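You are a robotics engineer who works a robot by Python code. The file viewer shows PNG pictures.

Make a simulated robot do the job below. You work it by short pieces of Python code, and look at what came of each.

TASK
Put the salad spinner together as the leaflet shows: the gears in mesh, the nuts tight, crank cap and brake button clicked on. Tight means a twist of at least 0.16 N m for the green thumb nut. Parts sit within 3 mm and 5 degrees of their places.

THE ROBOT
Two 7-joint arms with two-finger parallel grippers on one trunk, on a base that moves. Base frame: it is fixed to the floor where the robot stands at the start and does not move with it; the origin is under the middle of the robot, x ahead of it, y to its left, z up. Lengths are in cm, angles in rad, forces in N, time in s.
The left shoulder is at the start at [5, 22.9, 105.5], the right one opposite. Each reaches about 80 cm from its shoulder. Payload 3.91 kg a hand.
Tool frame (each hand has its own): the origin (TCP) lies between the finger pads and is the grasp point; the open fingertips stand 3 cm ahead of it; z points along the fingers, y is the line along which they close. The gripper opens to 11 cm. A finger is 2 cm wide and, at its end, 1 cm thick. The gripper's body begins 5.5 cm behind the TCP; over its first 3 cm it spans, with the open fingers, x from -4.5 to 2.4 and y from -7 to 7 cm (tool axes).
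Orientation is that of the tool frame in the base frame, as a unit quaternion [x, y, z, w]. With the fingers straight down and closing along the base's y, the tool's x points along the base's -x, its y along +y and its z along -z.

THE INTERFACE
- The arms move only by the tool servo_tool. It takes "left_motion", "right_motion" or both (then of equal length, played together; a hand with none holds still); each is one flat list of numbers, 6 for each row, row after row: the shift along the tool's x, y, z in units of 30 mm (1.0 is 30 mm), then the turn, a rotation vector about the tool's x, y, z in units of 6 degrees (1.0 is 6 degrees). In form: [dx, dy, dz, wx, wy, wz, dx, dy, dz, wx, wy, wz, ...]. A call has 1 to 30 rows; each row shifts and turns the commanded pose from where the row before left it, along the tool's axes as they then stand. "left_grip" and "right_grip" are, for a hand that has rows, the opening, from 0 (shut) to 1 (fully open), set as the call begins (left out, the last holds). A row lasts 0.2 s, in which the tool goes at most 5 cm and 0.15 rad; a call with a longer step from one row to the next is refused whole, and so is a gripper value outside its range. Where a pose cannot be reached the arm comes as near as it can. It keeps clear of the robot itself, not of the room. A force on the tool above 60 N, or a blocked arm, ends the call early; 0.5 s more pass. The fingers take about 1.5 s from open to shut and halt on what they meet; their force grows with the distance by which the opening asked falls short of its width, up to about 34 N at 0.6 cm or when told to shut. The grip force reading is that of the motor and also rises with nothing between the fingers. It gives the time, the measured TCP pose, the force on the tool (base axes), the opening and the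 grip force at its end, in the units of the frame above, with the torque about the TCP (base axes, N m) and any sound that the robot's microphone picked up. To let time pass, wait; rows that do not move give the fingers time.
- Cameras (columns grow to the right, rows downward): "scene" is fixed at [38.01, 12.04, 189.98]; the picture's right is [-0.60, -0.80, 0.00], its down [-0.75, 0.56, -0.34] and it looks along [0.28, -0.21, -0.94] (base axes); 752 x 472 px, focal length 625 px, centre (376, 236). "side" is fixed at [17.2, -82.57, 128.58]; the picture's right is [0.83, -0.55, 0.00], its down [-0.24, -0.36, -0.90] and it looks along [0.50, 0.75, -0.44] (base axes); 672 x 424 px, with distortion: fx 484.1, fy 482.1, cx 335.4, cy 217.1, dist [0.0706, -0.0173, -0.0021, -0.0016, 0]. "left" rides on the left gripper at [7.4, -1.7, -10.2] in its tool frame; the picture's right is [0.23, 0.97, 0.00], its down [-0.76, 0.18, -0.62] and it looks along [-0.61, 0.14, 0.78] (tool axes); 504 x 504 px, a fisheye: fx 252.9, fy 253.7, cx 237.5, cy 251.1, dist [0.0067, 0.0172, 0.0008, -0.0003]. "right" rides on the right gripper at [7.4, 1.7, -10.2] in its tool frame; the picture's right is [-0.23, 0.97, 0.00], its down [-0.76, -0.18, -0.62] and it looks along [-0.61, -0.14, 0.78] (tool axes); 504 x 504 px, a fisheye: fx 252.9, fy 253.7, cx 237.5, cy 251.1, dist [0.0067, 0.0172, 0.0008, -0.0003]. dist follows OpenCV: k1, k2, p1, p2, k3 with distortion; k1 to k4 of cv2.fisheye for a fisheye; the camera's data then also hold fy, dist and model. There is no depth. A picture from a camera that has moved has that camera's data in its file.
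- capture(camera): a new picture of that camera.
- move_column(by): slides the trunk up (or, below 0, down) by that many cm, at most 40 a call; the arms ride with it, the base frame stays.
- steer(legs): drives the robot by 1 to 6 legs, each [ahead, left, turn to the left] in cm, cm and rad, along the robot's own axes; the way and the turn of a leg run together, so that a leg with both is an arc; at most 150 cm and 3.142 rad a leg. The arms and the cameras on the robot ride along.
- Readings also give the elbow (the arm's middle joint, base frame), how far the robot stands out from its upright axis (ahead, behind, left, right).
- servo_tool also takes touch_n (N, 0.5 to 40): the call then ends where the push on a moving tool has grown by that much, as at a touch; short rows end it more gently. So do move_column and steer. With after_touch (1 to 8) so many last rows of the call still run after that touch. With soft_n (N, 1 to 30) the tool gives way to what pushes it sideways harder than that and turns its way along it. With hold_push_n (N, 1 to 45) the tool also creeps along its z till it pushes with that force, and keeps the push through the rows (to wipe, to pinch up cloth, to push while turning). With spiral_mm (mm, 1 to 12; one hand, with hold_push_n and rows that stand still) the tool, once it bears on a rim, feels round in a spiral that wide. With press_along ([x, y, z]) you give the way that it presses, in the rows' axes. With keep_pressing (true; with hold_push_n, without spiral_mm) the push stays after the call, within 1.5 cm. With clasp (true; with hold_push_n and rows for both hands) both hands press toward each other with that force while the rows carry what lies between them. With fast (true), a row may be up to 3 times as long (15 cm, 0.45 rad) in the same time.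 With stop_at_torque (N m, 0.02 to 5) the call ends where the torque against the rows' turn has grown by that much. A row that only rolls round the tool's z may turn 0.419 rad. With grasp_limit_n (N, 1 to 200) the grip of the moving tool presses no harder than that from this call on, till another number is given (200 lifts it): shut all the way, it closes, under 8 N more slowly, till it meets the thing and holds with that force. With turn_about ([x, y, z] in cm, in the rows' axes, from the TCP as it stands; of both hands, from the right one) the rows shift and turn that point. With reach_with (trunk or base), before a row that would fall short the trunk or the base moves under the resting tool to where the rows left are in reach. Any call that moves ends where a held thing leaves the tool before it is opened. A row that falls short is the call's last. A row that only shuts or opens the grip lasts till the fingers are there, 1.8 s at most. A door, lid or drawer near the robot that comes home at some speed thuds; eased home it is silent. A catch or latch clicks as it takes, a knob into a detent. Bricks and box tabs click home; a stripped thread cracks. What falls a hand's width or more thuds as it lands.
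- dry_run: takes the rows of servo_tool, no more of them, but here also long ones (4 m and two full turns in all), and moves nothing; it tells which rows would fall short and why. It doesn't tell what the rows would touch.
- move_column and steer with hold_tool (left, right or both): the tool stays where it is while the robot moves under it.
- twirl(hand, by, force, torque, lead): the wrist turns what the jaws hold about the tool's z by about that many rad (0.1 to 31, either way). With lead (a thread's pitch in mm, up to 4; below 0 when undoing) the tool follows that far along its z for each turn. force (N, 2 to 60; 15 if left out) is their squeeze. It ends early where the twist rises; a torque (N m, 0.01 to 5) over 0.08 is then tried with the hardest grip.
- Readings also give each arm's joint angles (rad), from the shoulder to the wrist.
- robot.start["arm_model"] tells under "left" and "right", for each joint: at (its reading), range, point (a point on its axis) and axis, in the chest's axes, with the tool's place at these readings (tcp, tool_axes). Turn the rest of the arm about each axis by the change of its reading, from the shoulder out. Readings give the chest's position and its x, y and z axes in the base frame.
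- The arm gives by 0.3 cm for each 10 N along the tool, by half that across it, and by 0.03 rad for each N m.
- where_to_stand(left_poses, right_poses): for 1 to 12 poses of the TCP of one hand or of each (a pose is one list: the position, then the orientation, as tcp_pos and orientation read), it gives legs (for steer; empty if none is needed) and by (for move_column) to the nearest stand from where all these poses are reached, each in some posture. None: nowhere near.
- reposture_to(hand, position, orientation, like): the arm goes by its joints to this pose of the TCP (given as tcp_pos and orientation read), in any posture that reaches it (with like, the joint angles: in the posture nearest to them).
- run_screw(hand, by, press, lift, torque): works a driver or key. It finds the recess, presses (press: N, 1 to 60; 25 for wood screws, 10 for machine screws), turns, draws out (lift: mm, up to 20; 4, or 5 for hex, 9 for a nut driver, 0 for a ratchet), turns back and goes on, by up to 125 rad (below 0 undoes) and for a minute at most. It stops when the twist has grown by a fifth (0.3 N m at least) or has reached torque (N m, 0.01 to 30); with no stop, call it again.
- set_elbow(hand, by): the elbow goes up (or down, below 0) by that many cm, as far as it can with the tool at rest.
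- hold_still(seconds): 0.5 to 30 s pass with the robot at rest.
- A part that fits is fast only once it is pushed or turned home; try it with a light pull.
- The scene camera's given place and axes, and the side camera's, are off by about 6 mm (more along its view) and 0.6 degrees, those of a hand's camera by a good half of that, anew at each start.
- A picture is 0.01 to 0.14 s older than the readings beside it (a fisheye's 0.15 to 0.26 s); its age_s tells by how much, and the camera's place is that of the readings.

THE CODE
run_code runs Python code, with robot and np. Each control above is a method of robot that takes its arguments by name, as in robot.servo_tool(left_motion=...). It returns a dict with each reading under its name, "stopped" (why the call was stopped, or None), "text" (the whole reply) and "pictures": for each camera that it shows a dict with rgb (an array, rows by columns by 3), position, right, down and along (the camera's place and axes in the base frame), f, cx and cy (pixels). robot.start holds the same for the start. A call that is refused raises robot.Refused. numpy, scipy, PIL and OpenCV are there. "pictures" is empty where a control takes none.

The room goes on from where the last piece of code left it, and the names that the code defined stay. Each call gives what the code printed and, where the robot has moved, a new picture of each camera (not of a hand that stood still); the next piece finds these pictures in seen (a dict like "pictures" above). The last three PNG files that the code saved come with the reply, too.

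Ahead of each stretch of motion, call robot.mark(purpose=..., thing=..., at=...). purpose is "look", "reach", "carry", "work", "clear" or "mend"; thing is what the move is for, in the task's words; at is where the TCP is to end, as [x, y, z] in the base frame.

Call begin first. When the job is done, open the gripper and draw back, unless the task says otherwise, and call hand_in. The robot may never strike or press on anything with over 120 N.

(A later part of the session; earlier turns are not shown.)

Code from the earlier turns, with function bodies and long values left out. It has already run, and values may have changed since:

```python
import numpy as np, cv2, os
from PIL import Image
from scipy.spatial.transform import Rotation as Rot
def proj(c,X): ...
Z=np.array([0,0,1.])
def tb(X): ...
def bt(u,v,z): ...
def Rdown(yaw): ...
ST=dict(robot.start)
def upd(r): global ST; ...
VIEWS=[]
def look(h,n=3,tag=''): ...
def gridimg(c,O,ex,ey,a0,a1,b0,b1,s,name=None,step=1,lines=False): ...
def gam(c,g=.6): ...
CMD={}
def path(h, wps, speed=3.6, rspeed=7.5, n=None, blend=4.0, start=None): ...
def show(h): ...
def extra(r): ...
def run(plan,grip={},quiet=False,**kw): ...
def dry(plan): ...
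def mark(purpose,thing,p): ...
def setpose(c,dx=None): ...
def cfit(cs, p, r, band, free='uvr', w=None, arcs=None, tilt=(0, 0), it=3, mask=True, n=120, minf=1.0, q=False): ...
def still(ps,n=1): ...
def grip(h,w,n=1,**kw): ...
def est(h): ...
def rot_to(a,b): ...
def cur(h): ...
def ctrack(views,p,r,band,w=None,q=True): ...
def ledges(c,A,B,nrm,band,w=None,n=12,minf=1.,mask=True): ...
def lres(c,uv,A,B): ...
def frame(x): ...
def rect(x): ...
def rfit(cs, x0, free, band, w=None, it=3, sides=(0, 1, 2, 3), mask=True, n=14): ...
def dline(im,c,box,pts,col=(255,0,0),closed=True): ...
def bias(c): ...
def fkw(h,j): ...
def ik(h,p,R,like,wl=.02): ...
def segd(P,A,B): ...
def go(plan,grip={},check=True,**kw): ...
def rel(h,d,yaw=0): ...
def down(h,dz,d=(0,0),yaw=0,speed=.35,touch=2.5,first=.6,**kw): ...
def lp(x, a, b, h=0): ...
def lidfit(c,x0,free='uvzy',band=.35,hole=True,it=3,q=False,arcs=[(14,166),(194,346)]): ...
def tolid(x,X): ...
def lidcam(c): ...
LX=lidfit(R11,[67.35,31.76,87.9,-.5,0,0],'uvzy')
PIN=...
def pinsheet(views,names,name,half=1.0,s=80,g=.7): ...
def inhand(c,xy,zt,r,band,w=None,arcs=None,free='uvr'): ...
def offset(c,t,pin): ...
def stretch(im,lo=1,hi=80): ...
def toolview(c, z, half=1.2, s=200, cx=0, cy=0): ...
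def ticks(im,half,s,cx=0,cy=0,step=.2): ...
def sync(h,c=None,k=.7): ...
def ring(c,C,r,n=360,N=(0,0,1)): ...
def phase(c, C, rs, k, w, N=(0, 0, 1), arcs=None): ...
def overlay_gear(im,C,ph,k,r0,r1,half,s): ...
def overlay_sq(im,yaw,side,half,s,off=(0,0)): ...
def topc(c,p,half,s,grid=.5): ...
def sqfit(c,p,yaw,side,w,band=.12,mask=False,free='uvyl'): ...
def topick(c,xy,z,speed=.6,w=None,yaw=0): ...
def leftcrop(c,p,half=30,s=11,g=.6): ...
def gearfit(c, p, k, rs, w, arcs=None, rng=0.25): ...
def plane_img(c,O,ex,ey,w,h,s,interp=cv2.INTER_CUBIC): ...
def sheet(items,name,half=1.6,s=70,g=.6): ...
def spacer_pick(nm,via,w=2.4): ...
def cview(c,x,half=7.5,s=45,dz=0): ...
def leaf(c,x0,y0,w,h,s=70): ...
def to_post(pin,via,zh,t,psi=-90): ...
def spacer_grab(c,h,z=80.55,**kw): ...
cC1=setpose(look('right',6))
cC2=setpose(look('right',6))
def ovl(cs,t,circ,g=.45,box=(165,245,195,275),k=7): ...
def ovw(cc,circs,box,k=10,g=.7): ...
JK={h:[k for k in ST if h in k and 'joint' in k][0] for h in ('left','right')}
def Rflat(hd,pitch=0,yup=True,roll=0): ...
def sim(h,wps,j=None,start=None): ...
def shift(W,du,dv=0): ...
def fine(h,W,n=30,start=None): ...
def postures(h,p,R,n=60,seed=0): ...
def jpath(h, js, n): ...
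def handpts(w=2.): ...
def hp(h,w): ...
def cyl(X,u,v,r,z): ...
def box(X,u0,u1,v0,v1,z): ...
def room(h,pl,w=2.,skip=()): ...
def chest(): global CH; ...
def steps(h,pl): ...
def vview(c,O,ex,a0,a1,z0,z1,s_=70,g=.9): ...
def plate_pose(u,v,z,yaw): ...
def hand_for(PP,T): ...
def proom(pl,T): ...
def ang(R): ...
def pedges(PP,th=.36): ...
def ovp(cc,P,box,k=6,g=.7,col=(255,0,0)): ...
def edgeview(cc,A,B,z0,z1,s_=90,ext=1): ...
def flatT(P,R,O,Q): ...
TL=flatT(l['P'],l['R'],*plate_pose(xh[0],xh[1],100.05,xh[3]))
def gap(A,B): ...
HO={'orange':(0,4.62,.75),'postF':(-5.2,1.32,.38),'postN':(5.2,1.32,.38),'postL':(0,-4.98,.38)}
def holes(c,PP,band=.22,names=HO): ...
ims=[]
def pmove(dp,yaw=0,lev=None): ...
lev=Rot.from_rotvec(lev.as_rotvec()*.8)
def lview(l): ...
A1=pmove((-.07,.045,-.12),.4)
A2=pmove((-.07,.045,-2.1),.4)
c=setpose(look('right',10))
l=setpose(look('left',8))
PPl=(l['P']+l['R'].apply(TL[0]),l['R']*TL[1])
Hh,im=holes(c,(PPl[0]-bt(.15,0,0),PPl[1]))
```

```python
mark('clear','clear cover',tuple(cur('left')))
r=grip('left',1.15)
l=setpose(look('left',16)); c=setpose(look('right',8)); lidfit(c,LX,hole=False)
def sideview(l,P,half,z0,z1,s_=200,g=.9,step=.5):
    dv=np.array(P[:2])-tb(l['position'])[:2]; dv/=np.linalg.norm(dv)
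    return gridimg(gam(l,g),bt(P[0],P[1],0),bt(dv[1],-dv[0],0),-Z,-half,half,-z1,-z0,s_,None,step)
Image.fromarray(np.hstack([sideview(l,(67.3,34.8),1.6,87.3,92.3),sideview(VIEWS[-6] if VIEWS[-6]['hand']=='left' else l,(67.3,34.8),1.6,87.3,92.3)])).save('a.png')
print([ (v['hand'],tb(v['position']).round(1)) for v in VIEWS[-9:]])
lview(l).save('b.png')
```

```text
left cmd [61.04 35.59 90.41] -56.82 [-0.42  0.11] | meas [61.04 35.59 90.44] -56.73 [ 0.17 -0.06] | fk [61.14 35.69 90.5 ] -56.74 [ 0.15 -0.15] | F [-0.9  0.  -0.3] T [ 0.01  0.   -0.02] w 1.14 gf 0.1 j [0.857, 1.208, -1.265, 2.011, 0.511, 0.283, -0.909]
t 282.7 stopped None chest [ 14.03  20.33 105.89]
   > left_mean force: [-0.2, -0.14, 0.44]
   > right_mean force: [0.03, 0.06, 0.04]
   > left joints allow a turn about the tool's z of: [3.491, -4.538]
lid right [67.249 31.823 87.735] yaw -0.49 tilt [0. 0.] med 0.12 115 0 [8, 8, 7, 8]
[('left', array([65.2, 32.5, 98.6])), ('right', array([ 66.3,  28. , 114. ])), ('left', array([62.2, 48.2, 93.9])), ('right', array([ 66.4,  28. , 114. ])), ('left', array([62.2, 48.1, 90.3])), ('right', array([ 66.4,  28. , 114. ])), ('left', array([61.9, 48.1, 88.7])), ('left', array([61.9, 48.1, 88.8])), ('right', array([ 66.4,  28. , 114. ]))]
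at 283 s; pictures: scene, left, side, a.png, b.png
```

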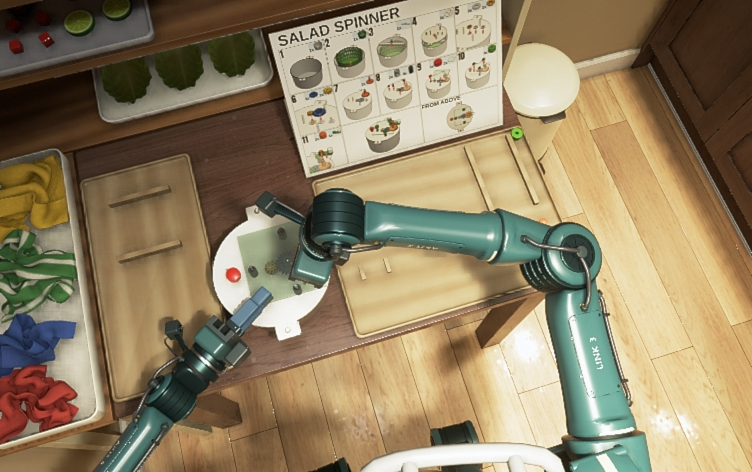

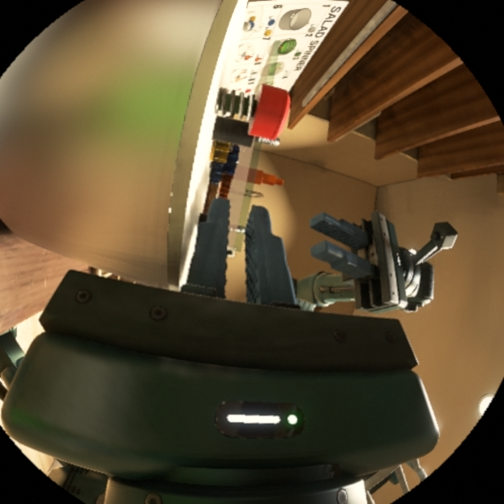

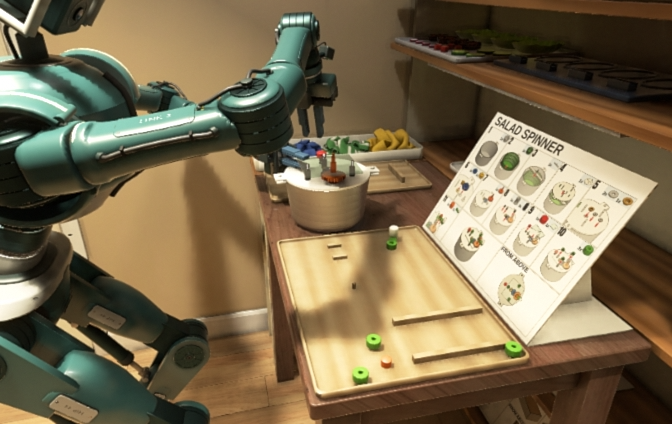

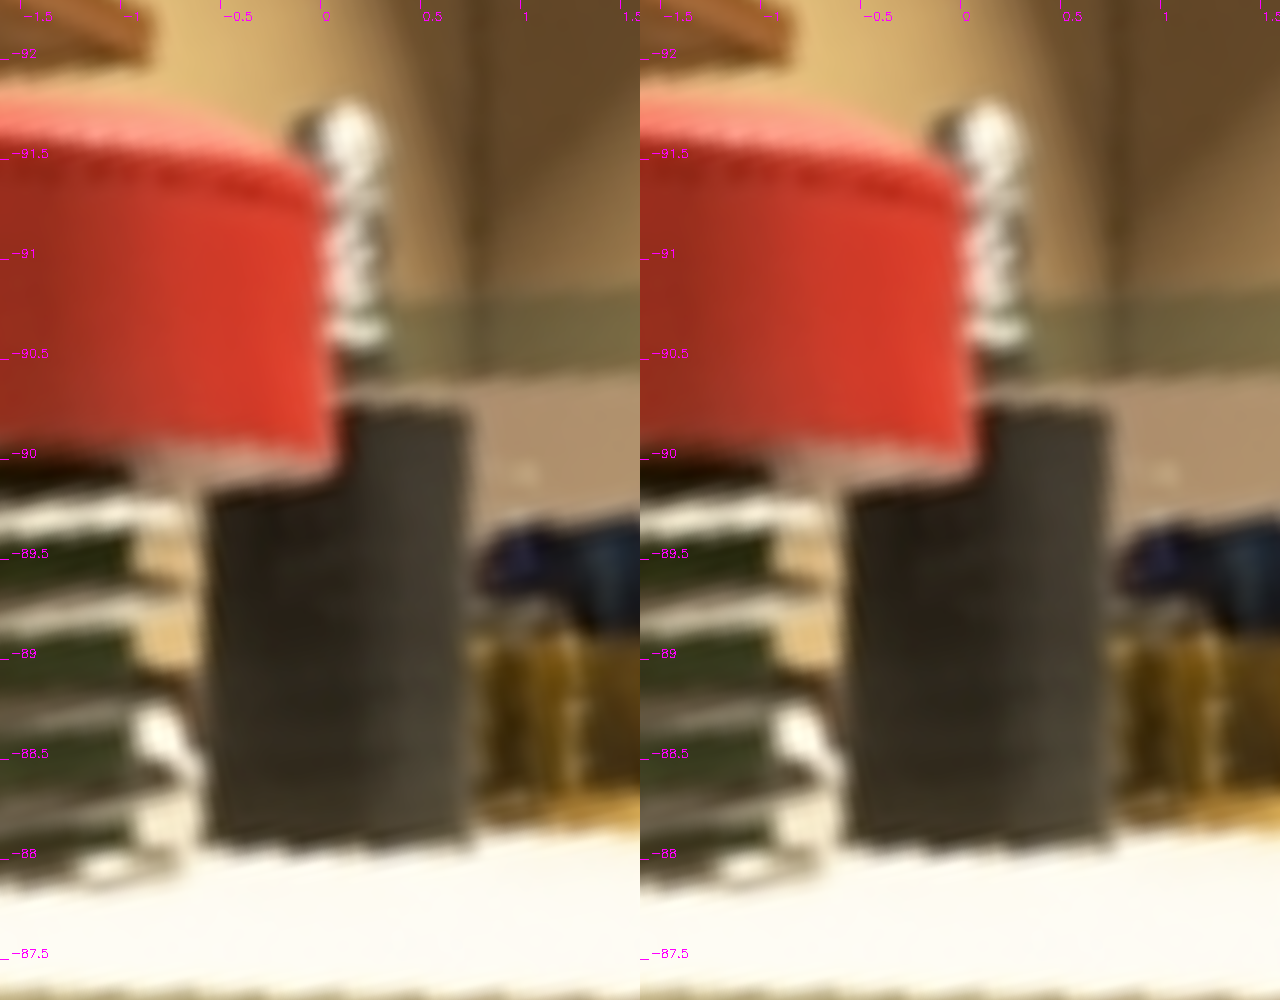

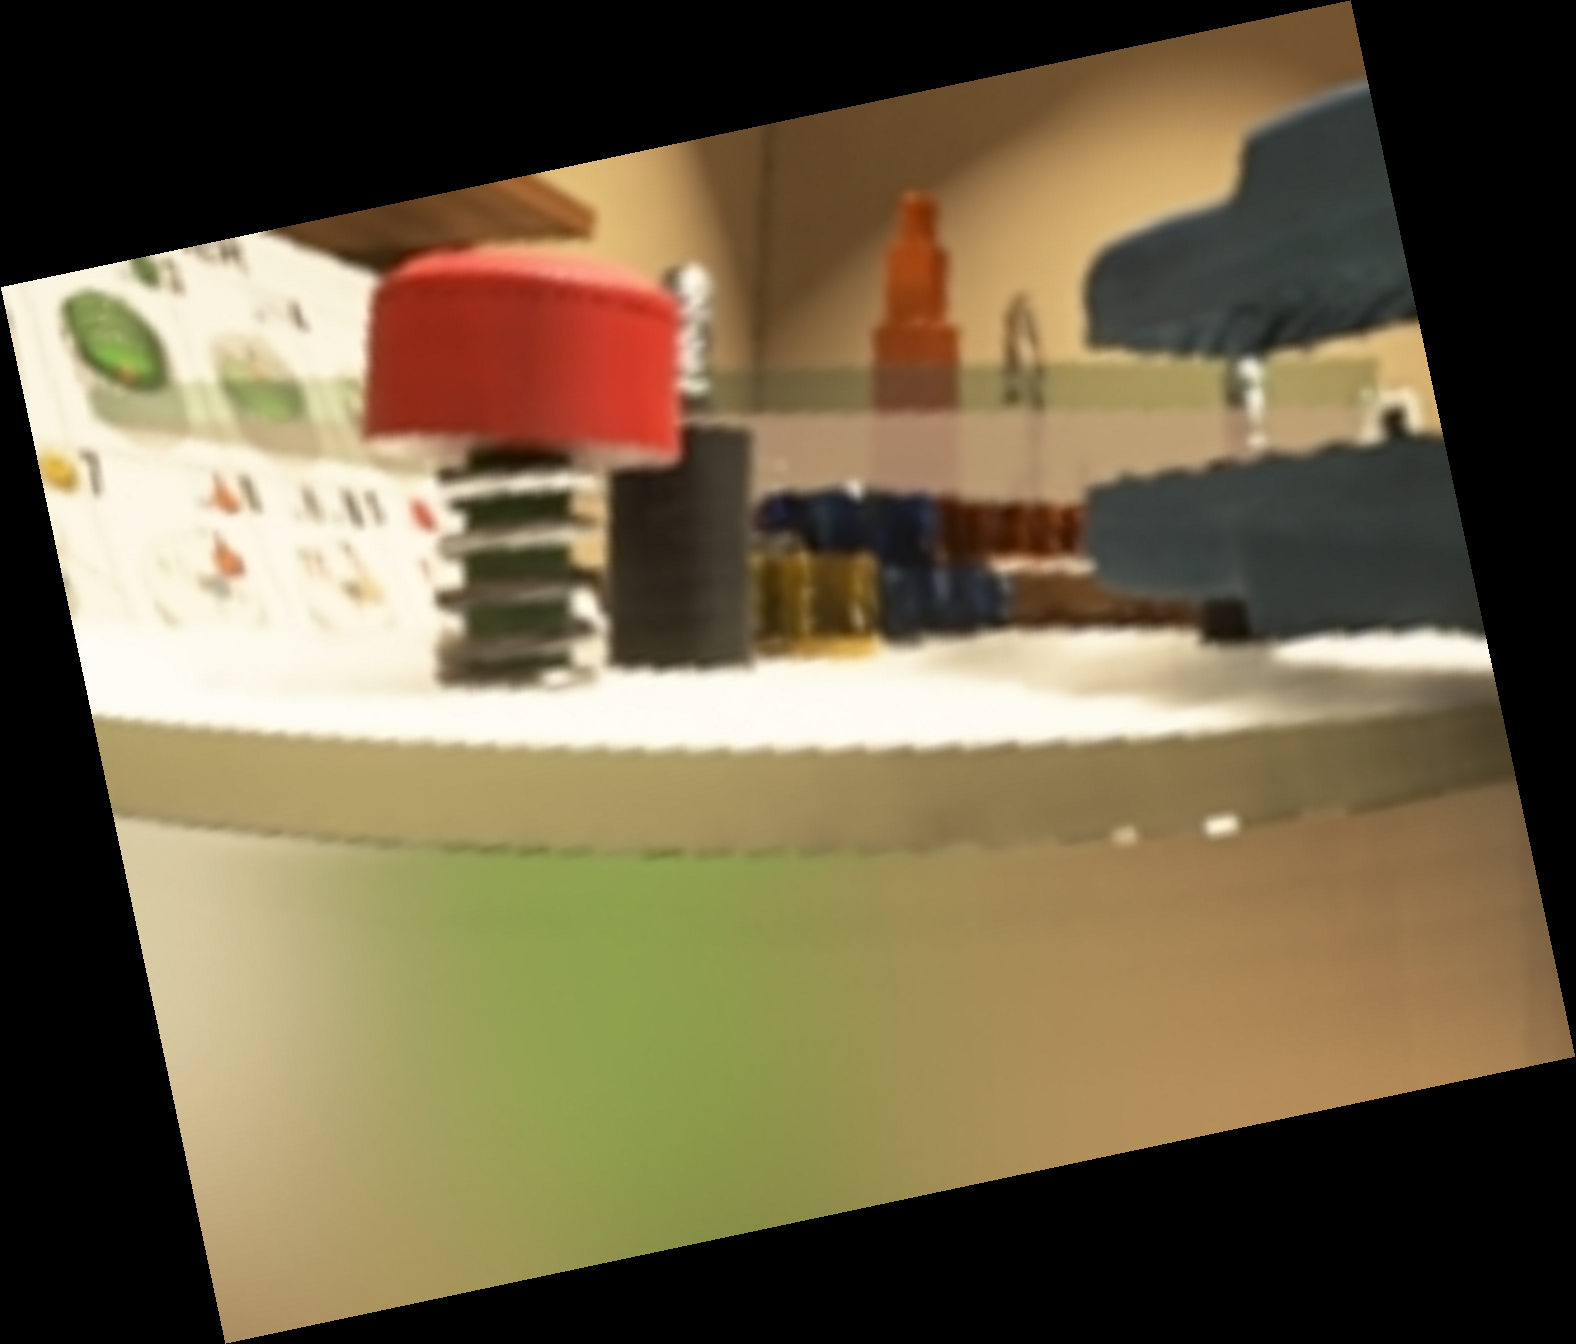

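```python
Ls=[v for v in VIEWS if v['hand']=='left'][-4:]
ims=[sideview(v,(67.3,34.8),.55,89.8,92.2,330,1.3) for v in Ls[:3]]
Image.fromarray(np.hstack(ims)).save('a.png')
ims=[]
for v in Ls:
    q=proj(v,bt(67.25,34.8,91.1)).ravel().round().astype(int); ims.append(cv2.resize(np.clip(gam(v,1.3)['rgb'][q[1]-10:q[1]+10,q[0]-16:q[0]+16],0,255).astype(np.uint8),None,fx=20,fy=20,interpolation=cv2.INTER_NEAREST))
Image.fromarray(np.vstack([np.hstack(ims[:2]),np.hstack(ims[2:])])).save('b.png')
```

```text
at 283 s; pictures: a.png, b.png
```

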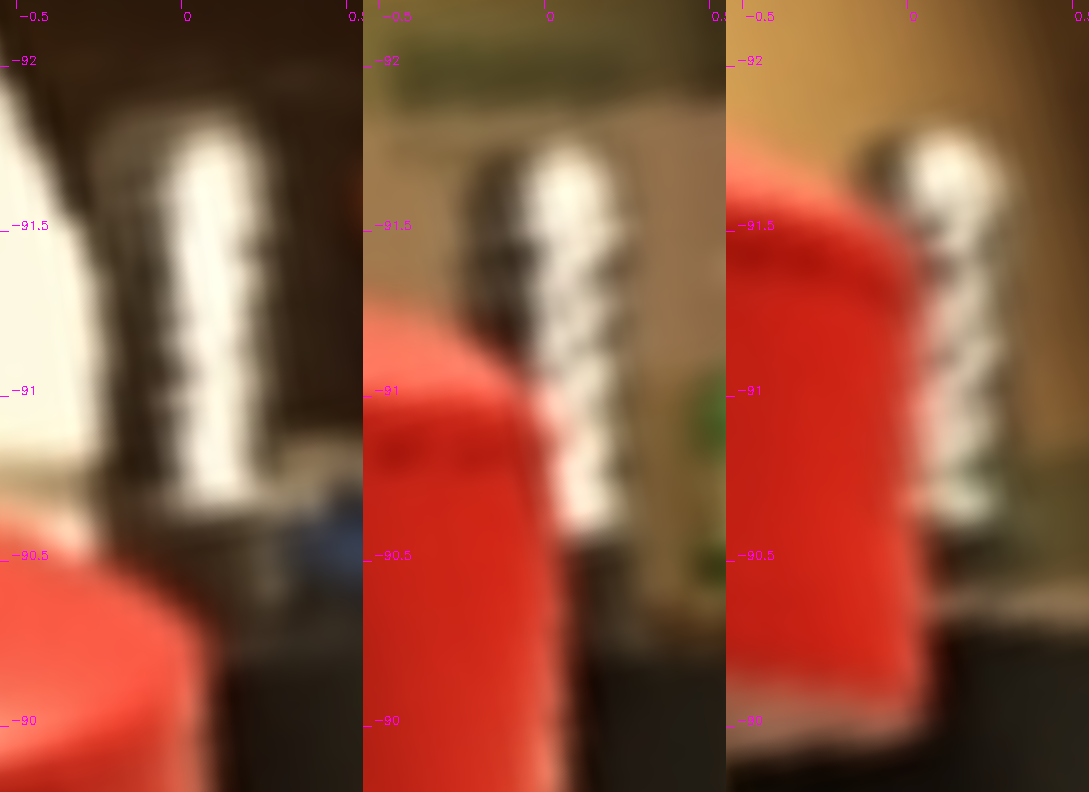

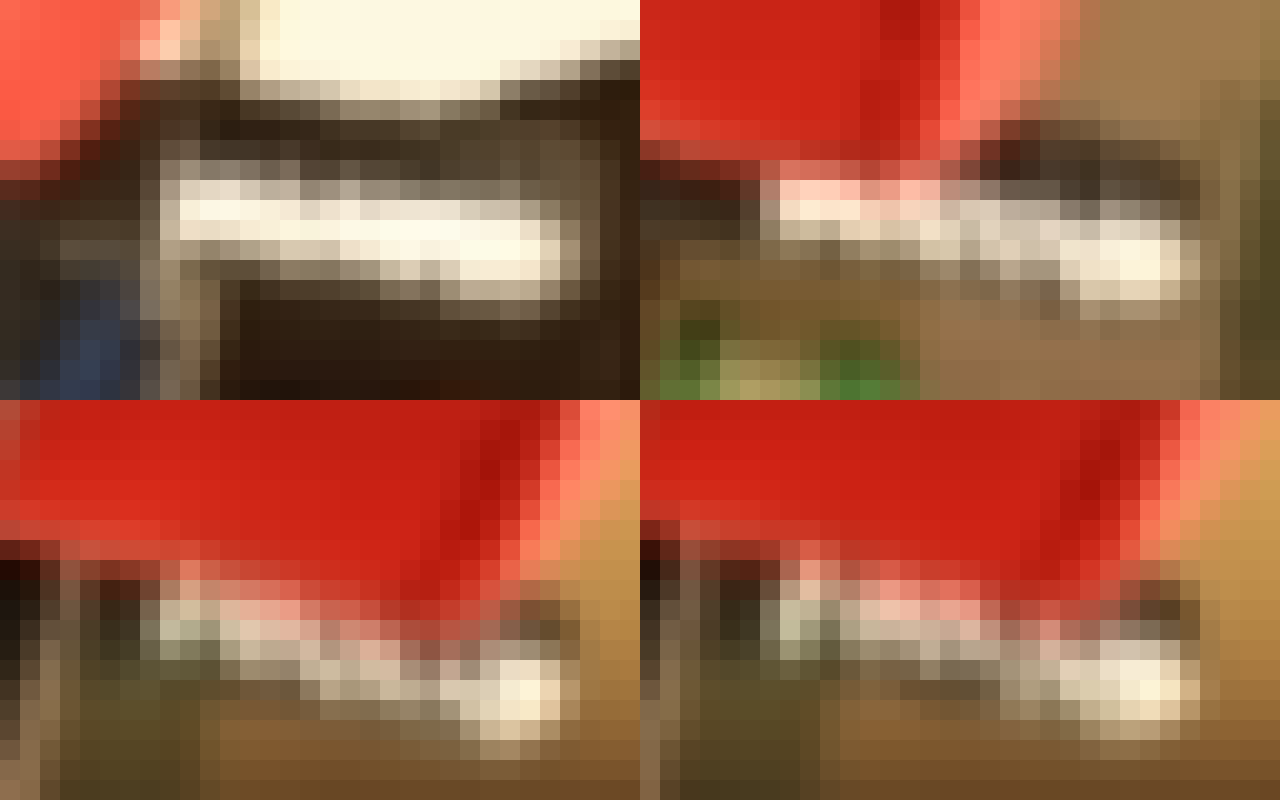

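```python
chest(); pL=cur('left'); RL_=CMD['left'][1]
for du,dv in ((12,-4),(11,-5)):
    print('stand',du,dv)
    W=[(pL-np.array([du,dv,0])*f,RL_) for f in (.5,1)]; sim('left',W); dry({'left':fine('left',W,8)})
    j=np.array(ST[JK['right']])
    for p in ((84.13,-22.29,80.3),(84.13,-22.29,86),(72.45,28.5,96.5),(67.25,34.8,96.5),(62,28.5,94),(59.9,-22.1,80.3)):
        j,e=ik('right',bt(p[0]-du,p[1]-dv,p[2]),Rdown(-90),j); print(p,j.round(2),round(e,2))
```

```text
stand 12 -4
left [55.  37.6 90.4] [ 0.62  1.39 -1.14  2.19  0.68  0.35 -1.14] err 0.0 elbow [ 24.  73. 100.] wrist [45. 53. 90.]
left [49.  39.6 90.4] [ 0.5   1.6  -1.18  2.33  0.83  0.51 -1.35] err 0.0 elbow [ 21.  74. 105.] wrist [39. 55. 90.]
8 every row is in reach
(84.13, -22.29, 80.3) [ 1.45  0.75 -1.57  0.97 -1.6   1.45 -1.36] 0.0
(84.13, -22.29, 86) [ 1.55  0.77 -1.55  1.   -1.59  1.56 -1.35] 0.0
(72.45, 28.5, 96.5) [ 1.75 -0.2  -1.49  1.02 -1.45  1.7  -0.35] 0.0
(67.25, 34.8, 96.5) [ 1.77 -0.37 -1.48  0.96 -1.43  1.69 -0.23] 0.0
(62, 28.5, 94) [ 1.72 -0.11 -1.49  1.5  -1.43  1.65  0.04] 0.0
(59.9, -22.1, 80.3) [ 1.49  1.5  -1.72  2.11 -1.69  1.38 -0.96] 0.0
stand 11 -5
left [55.5 38.1 90.4] [ 0.66  1.39 -1.17  2.16  0.65  0.37 -1.1 ] err 0.0 elbow [ 24.  73. 101.] wrist [45. 54. 90.]
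left [50.  40.6 90.4] [ 0.55  1.59 -1.21  2.29  0.77  0.53 -1.27] err 0.0 elbow [ 21.  74. 105.] wrist [40. 56. 90.]
8 every row is in reach
(84.13, -22.29, 80.3) [ 1.45  0.7  -1.57  0.91 -1.6   1.45 -1.37] 0.0
(84.13, -22.29, 86) [ 1.55  0.72 -1.55  0.94 -1.59  1.56 -1.36] 0.0
(72.45, 28.5, 96.5) [ 1.75 -0.26 -1.48  0.9  -1.46  1.71 -0.4 ] 0.0
(67.25, 34.8, 96.5) [ 1.83 -0.38 -1.57  0.92 -1.33  1.62 -0.27] 0.68
(62, 28.5, 94) [ 1.81 -0.14 -1.59  1.42 -1.33  1.55 -0.02] 0.0
(59.9, -22.1, 80.3) [ 1.61  1.45 -1.84  2.09 -1.68  1.37 -0.92] 0.0
at 283 s; pictures: scene, side
```

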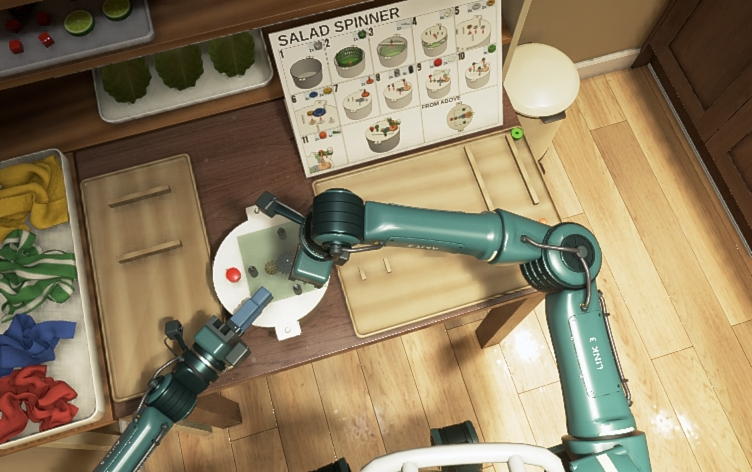

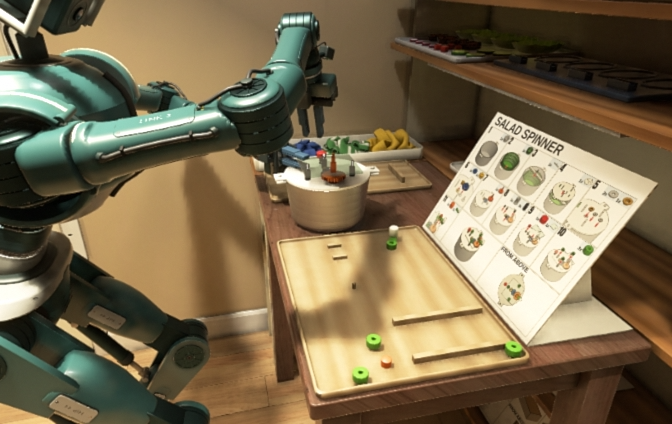

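```python
lRef=l
mark('reach','green thumb nut',(63.9,-15.76,80.3))
r=upd(robot.steer(legs=[[11,-1,.1]],hold_tool='left')); print(r['stopped']); extra(r); chest()
for h in ('left','right'):
    CMD[h]=est(h); show(h)
print(tb(ST['chest position']),ST['robot x, y, heading'])
l=setpose(look('left',8)); lview(l).save('b.png')
```

```text
None
left cmd [61.2  35.61 90.34] -56.44 [-0.01  0.  ] | meas [61.23 35.6  90.29] -56.4 [-0.09  0.07] | fk [61.17 35.62 90.39] -56.47 [ 0.07 -0.07] | F [-0.   0.3 -0.2] T [0.01 0.   0.01] w 1.14 gf 0.0 j [0.539, 1.306, -1.079, 2.295, 0.627, 0.237, -1.164]
right cmd [ 73.04  29.65 101.73] -114.68 [ 7.41 16.59] | meas [ 72.96  29.63 101.77] -114.66 [ 7.37 16.58] | fk [ 73.11  29.66 101.68] -114.69 [ 7.45 16.61] | F [ 1.   0.4 -0.8] T [0.01 0.01 0.03] w 2.02 gf 0.0 j [1.752, 0.182, -1.365, 1.408, -1.491, 1.531, 0.209]
[ 25.07202926  19.83244435 105.84      ] [30.06, 10.24, -0.25]
at 286 s; pictures: scene, right, side, b.png
```

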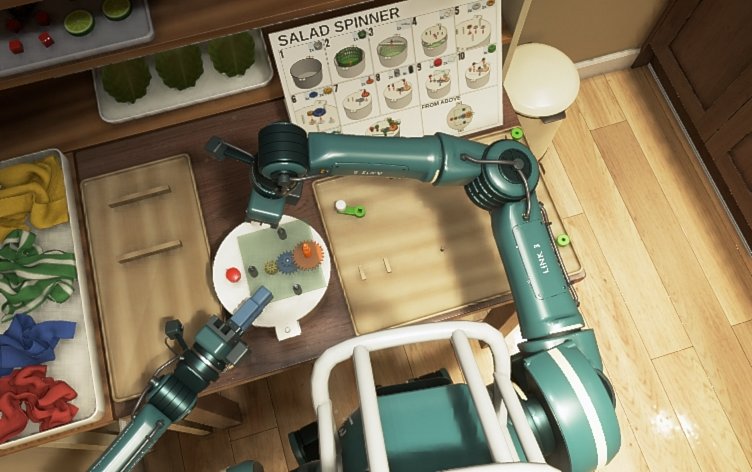

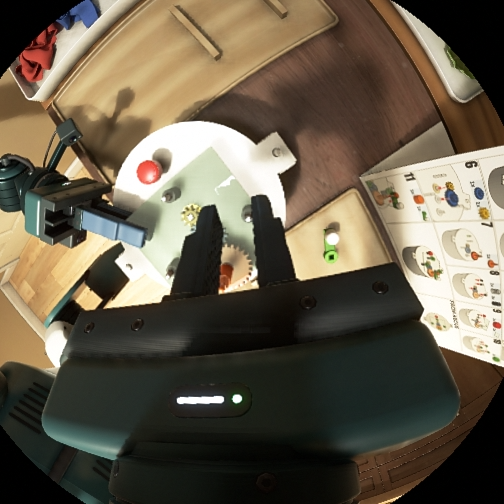

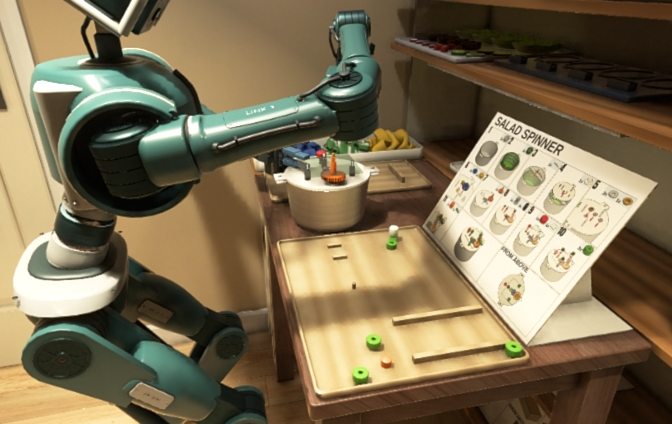

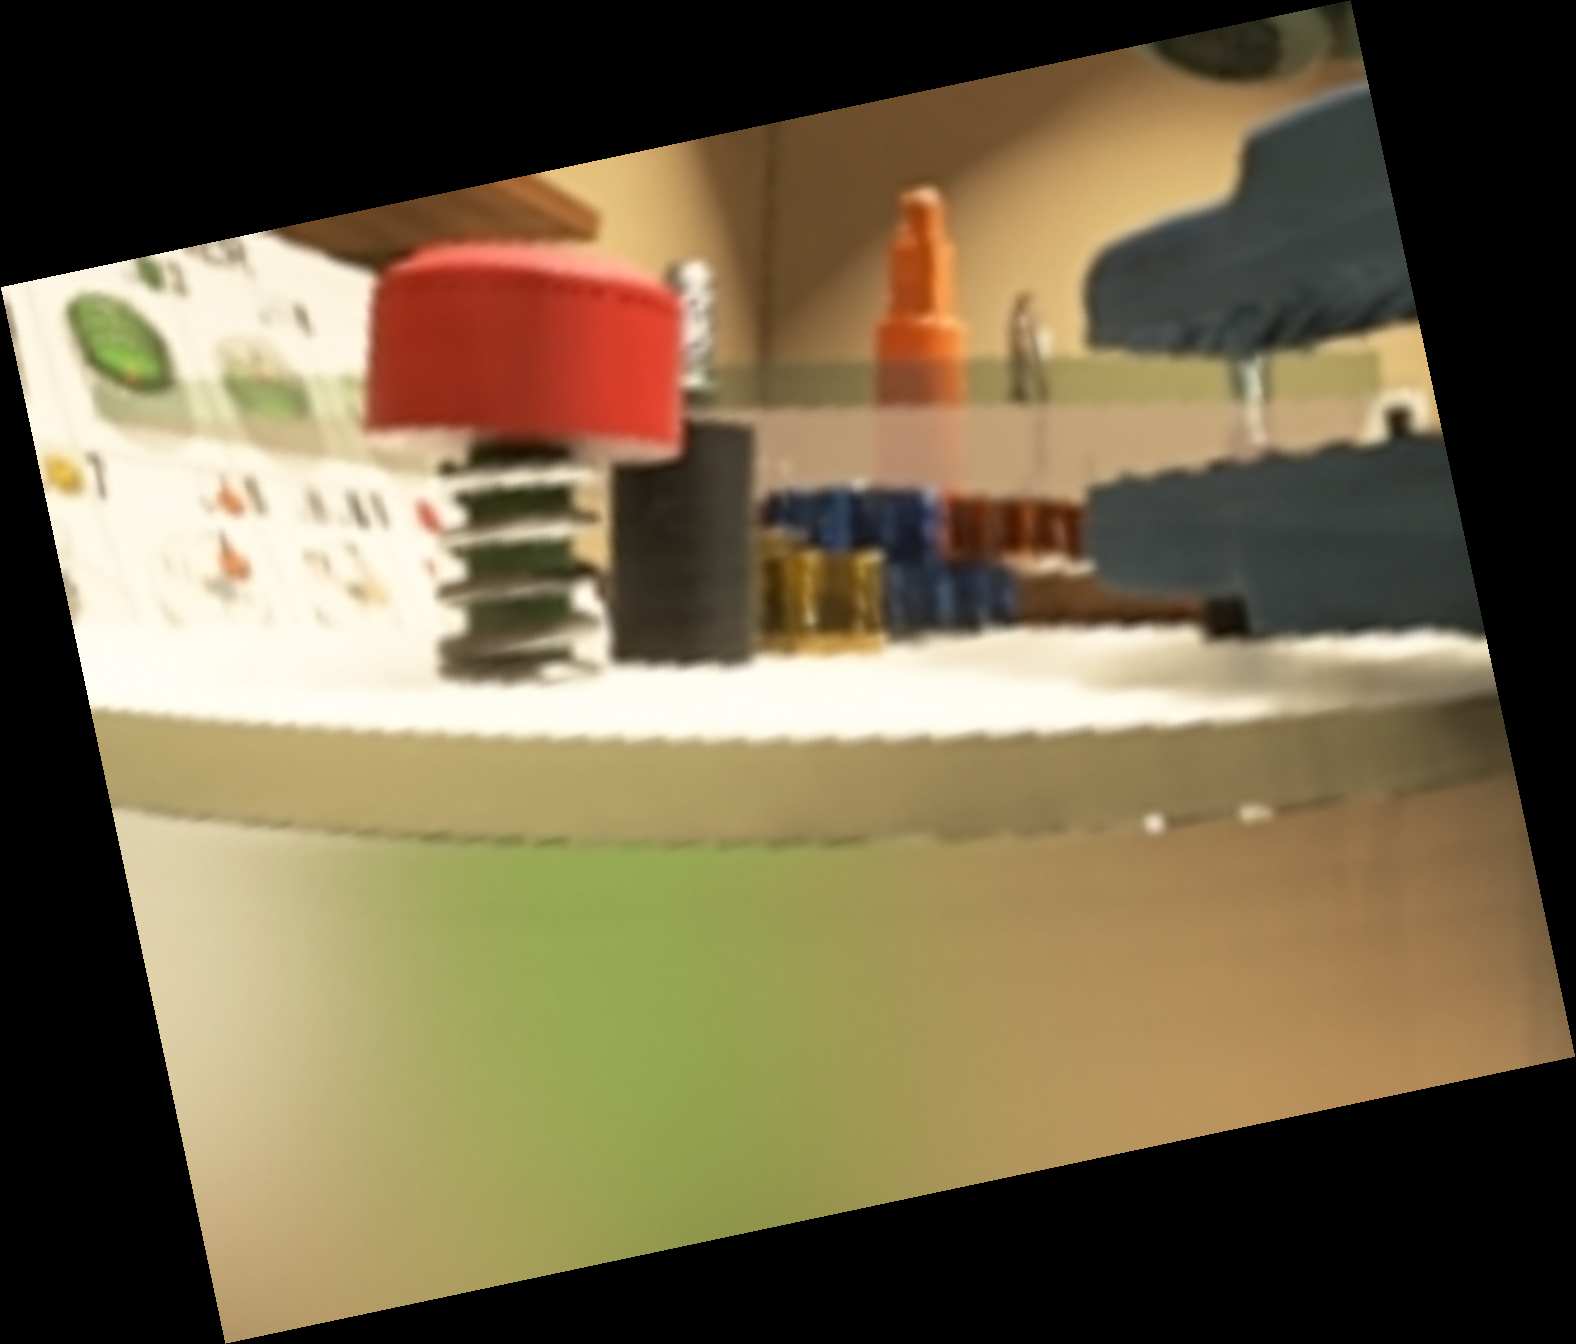

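```python
NUT={'A':(63.9,-15.76),'B':(59.89,-22.14),'C':(84.13,-22.29)}; ZN=77.8
def nut_hover(nm,via,w=3.5,psi=-90):
    xy=NUT[nm]; mark('reach','green thumb nut',(xy[0],xy[1],80.4))
    pl=path('right',via+[((xy[0],xy[1]+.5,88),None),((xy[0],xy[1],82.8),Rdown(psi))],speed=3.9,blend=4); room('right',pl,w)
    go({'right':still(pl,3) if len(pl)<28 else pl},{'right':w})
    c=setpose(look('right',5)); sync('right',c); return c
def nut_fit(c,xy,z=None):
    z=ZN if z is None else z
    h=cfit([c],(xy[0],xy[1],z),.38,.28,'uvr',w=(1,1,1),mask=False); h=cfit([c],h[:3],h[3],.12,'uvr',w=(1,1,1),mask=False)
    im=topc(gam(c,.8),h[:3],2.4,130); cv2.circle(im,(312,312),int(1.22*130),(255,0,0),1); cv2.circle(im,(312,312),int(h[3]*130),(255,0,0),1); Image.fromarray(im).save('a.png'); return h
c=nut_hover('A',[((69,8,99),None)]); h=nut_fit(c,NUT['A']); cA=c
```

```text
right room {'table': (np.float64(3.2), 18), 'shaft': (np.float64(3.4), 3)}
right cmd [ 63.9  -15.76  82.8 ] -90.0 [ 0. -0.] | meas [ 63.9  -15.75  82.88] -90.25 [-0.09  0.07] | fk [ 63.98 -15.63  82.74] -90.16 [-0.13 -0.04] | F [-0.5  0.1 -0.4] T [-0.06 -0.02 -0.01] w 3.53 gf 0.1 j [1.328, 1.487, -1.457, 2.066, -1.649, 1.47, -0.894]
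t 290.0 stopped None chest [ 25.08  19.87 105.88]
   > left_mean force: [-0.01, 0.06, -0.01]
   > right_mean force: [0.34, 0.02, -0.3]
   > right joints allow a turn about the tool's z of: [3.84, -2.094]
circle [ 63.814 -15.823  77.8  ] r 0.414 tilt [0. 0.] n [120] med 0.11
circle [ 63.814 -15.824  77.8  ] r 0.415 tilt [0. 0.] n [120] med 0.05
at 290 s; pictures: scene, right, side, a.png
```

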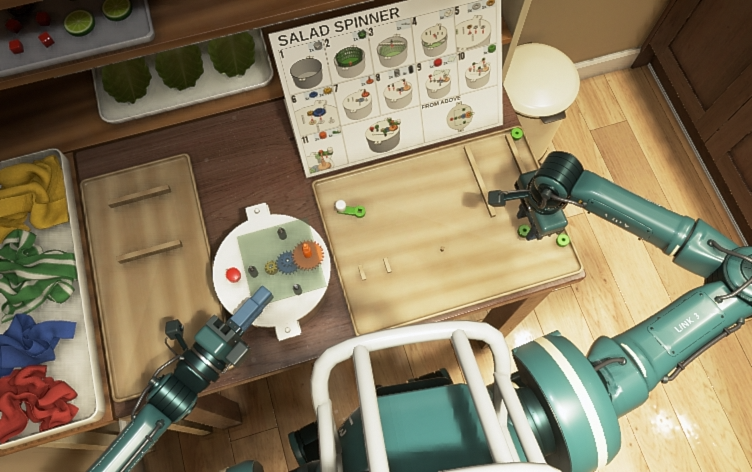

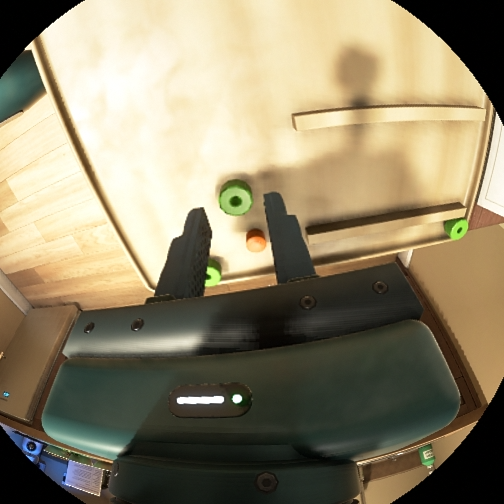

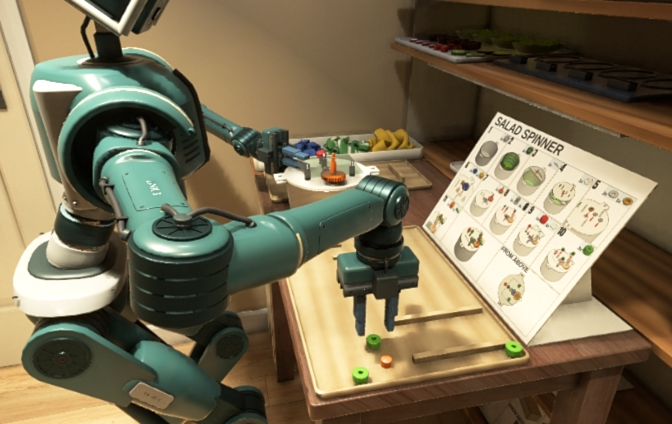

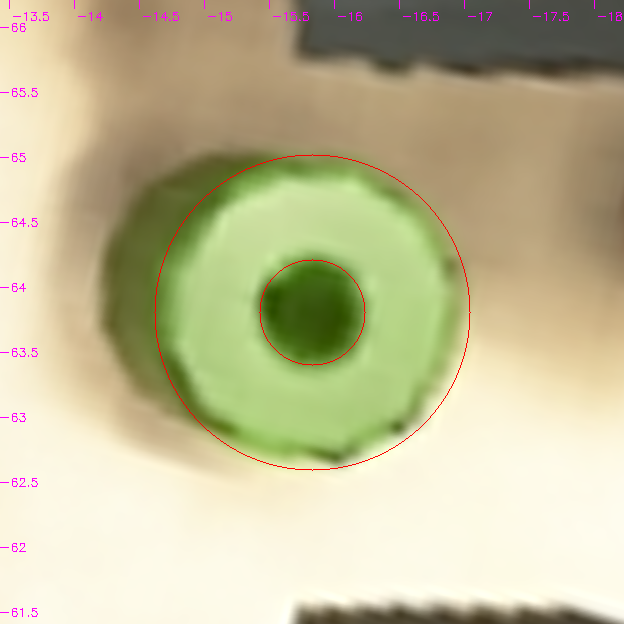

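```python
def cylov(cc,x,z0,z1,r_,half=22,k=14):
    q=proj(cc,bt(x[0],x[1],(z0+z1)/2)).ravel().round().astype(int); q=np.maximum(q,half)
    return ovw(cc,[(bt(x[0],x[1],z0),r_),(bt(x[0],x[1],z1),r_),(bt(x[0],x[1],z1),.4)],(q[1]-half,q[1]+half,q[0]-half,q[0]+half),k,.8)
ims=[]
for cc,xy in ((cA,NUT['A']),(cC1,NUT['A']),(cC2,NUT['C'])):
    hh=cfit([cc],(xy[0],xy[1],77.6),.4,.35,'uvr',w=(1,1,1),mask=False); hh=cfit([cc],hh[:3],hh[3],.15,'uvr',w=(1,1,1),mask=False)
    ims.append(cylov(cc,hh,76.4,77.6,1.2,24,11))
Image.fromarray(np.hstack(ims)).save('a.png')
```

```text
circle [ 63.787 -15.923  77.6  ] r 0.419 tilt [0. 0.] n [120] med 0.11
circle [ 63.787 -15.923  77.6  ] r 0.42 tilt [0. 0.] n [120] med 0.06
circle [ 63.704 -15.764  77.6  ] r 0.574 tilt [0. 0.] n [117] med 0.56
circle [ 63.727 -15.784  77.6  ] r 0.582 tilt [0. 0.] n [99] med 0.24
circle [ 84.096 -22.588  77.6  ] r 0.411 tilt [0. 0.] n [120] med 0.19
circle [ 84.097 -22.589  77.6  ] r 0.412 tilt [0. 0.] n [120] med 0.13
at 290 s; pictures: a.png
```

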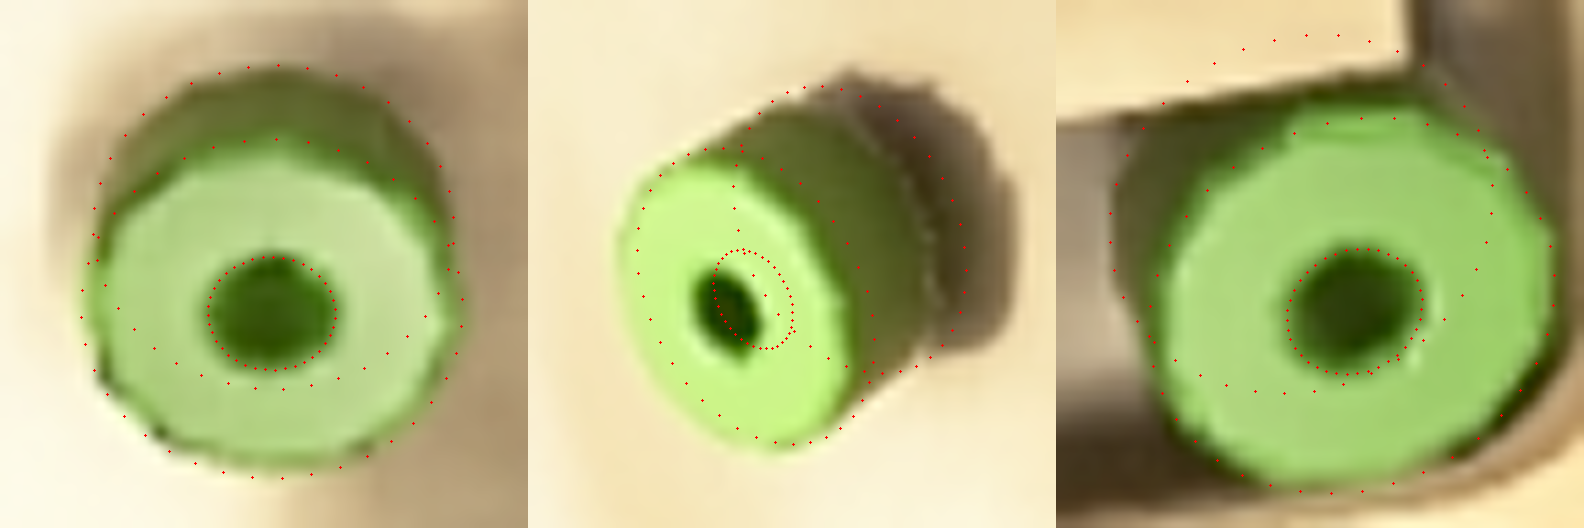

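```python
ZN=77.56
def nut_grab(c,xy,z=80.0,w=3.3,**kw):
    h=cfit([c],(xy[0],xy[1],ZN),.4,.35,'uvr',w=(1,1,1),mask=False,q=True); h=cfit([c],h[:3],h[3],.14,'uvr',w=(1,1,1),mask=False)
    topick(c,h,z,w=w,**kw); r=grip('right',0,grasp_limit_n=18); assert 2.1<ST['right_grip_width']<2.6
    c2=setpose(look('right',6)); zt=tb(c2['P'])[2]-ZN
    t,x=inhand(c2,(0,0),zt,.41,.22,(1,1,1)); ovl([c2],t,((0,1.2),(0,.41),(1.15,1.2)),g=.7,box=(170,250,195,275),k=9); return c2,t
c2,t=nut_grab(c,NUT['A'])
```

```text
circle [ 63.782 -15.943  77.56 ] r 0.421 tilt [0. 0.] n [120] med 0.05
right cmd [ 63.77 -15.98  80.  ] -90.0 [ 0. -0.] | meas [ 63.97 -15.95  80.1 ] -90.25 [-0.09  0.07] | fk [ 63.89 -15.96  79.92] -90.13 [-0.07 -0.01] | F [-0.7 -0.5 -0.7] T [ 0.   -0.03  0.03] w 2.32 gf 16.2 j [1.271, 1.482, -1.492, 2.047, -1.696, 1.389, -0.901]
t 292.7 stopped None chest [ 25.08  19.87 105.88]
   > left_mean force: [0.06, 0.11, 0.16]
   > right_mean force: [-0.06, -0.16, -0.13]
   > right joints allow a turn about the tool's z of: [3.84, -2.094]
in hand [-0.006 -0.069  2.424] r 0.436
at 293 s; pictures: scene, right, side, a.png
```

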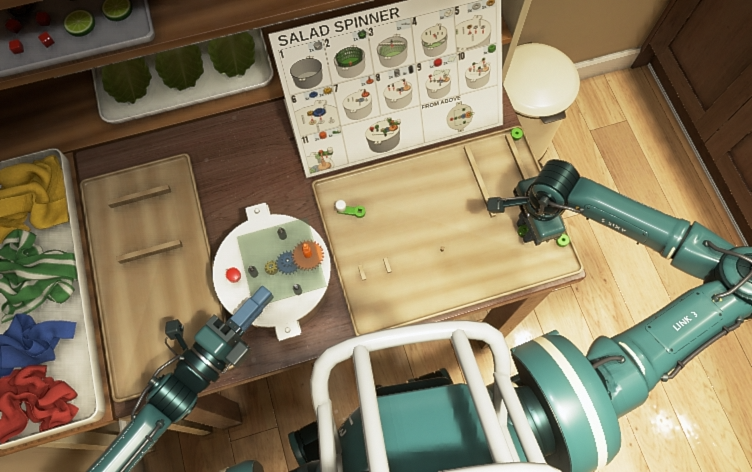

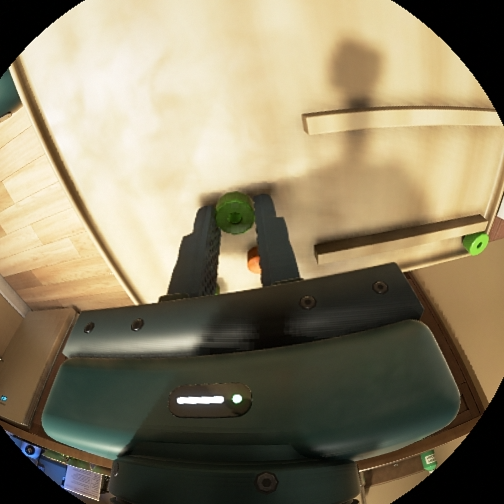

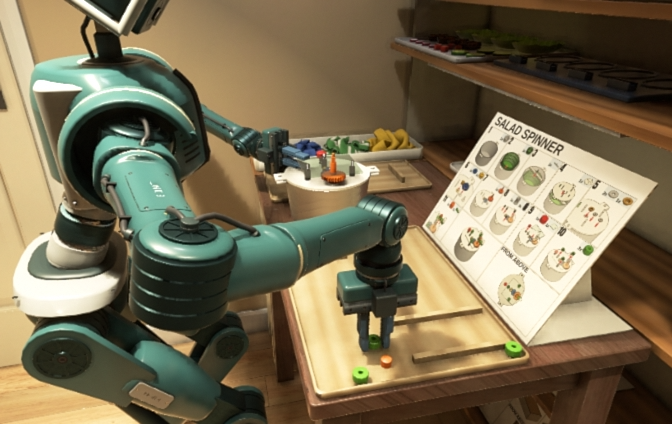

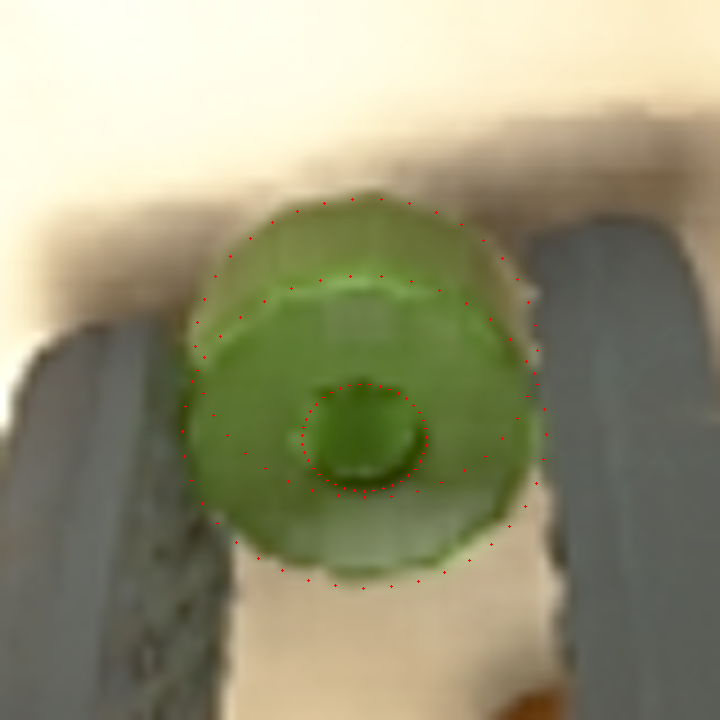

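```python
t=np.array([.02,-.07,t[2]]); LX=np.array([67.25,31.8,87.74,-.47,0,0])
def nut_to(pin,via,t,psi,zh=None):
    zh=87.74+3.7+.5+t[2]+1.15 if zh is None else zh
    T_=tb(lp(LX,*PIN[pin][:2])); off=tb(Rdown(psi).apply([t[0],t[1],0])); A=np.array([T_[0]-off[0],T_[1]-off[1],zh])
    mark('carry','green thumb nut',tuple(A-[0,0,.7]))
    pl=path('right',via+[(A+[0,0,1.8],Rdown(psi)),(A,Rdown(psi))],speed=3.9,rspeed=8,blend=4); room('right',pl,2.4); steps('right',pl)
    HL_=CMD['left'][0]+CMD['left'][1].apply(hp('left',1.1)); print('to left hand',min(gap(HL_,p+R.apply(hp('right',2.4))) for p,R in pl).round(1))
    go({'right':still(pl,min(3,30-len(pl)))})
    c=setpose(look('right',6)); lidfit(c,LX,hole=False); return c,offset(c,t,pin)
p0=cur('right')
c,d=nut_to('postN',[(p0+[0,0,5],Rdown(-90)),((61,8,95),None),((61,21,98),None)],t,45)
def chk(c,t,pin):
    Image.fromarray(ovw(c,[(lp(c['lid'],*PIN[pin][:2],h_),r_) for h_,r_ in ((0,.69),(2.17,.69),(3.7,.28))]+[(c['P']+c['R'].apply(t+[0,0,dz]),r_) for dz,r_ in ((0,1.2),(0,.41),(1.15,1.2))],(150,250,190,280),9)).save('a.png')
chk(c,t,'postN'); inhand(c,t[:2],t[2],.41,.2,(1,1,1))
```

```text
right room {'table': (np.float64(0.7), 0), 'bowl': (np.float64(4.5), 24), 'tabs': (np.float64(3.7), 24), 'shaft': (np.float64(2.7), 20), 'ogear': (np.float64(2.9), 24), 'pN': (np.float64(1.0), 24)}
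right 25 max step 2.75 0.137
to left hand 1.9
right cmd [61.99 28.61 95.51] 45.0 [0. 0.] | meas [61.96 28.56 95.47] 44.77 [ 0.22 -0.13] | fk [61.97 28.59 95.52] 44.83 [ 0.1  -0.22] | F [ 0.  -0.3  0.3] T [-0.01 -0.    0.03] w 2.32 gf 15.9 j [1.684, 0.105, -1.414, 1.665, -1.443, 1.731, -2.253]
t 298.4 stopped None chest [ 25.04  19.8  105.8 ]
   > left_mean force: [0.13, 0.34, -0.01]
   > right_mean force: [0.03, -0.1, -0.07]
   > right joints allow a turn about the tool's z of: [5.934, -0.698]
lid right [67.302 31.854 87.751] yaw -0.57 tilt [0. 0.] med 0.21 85 0 [8, 0, 8, 0]
offset [ 0.083  0.062 -5.296]
in hand [ 0.01  -0.148  2.424] r 0.43
at 298 s; pictures: scene, right, side, a.png
```

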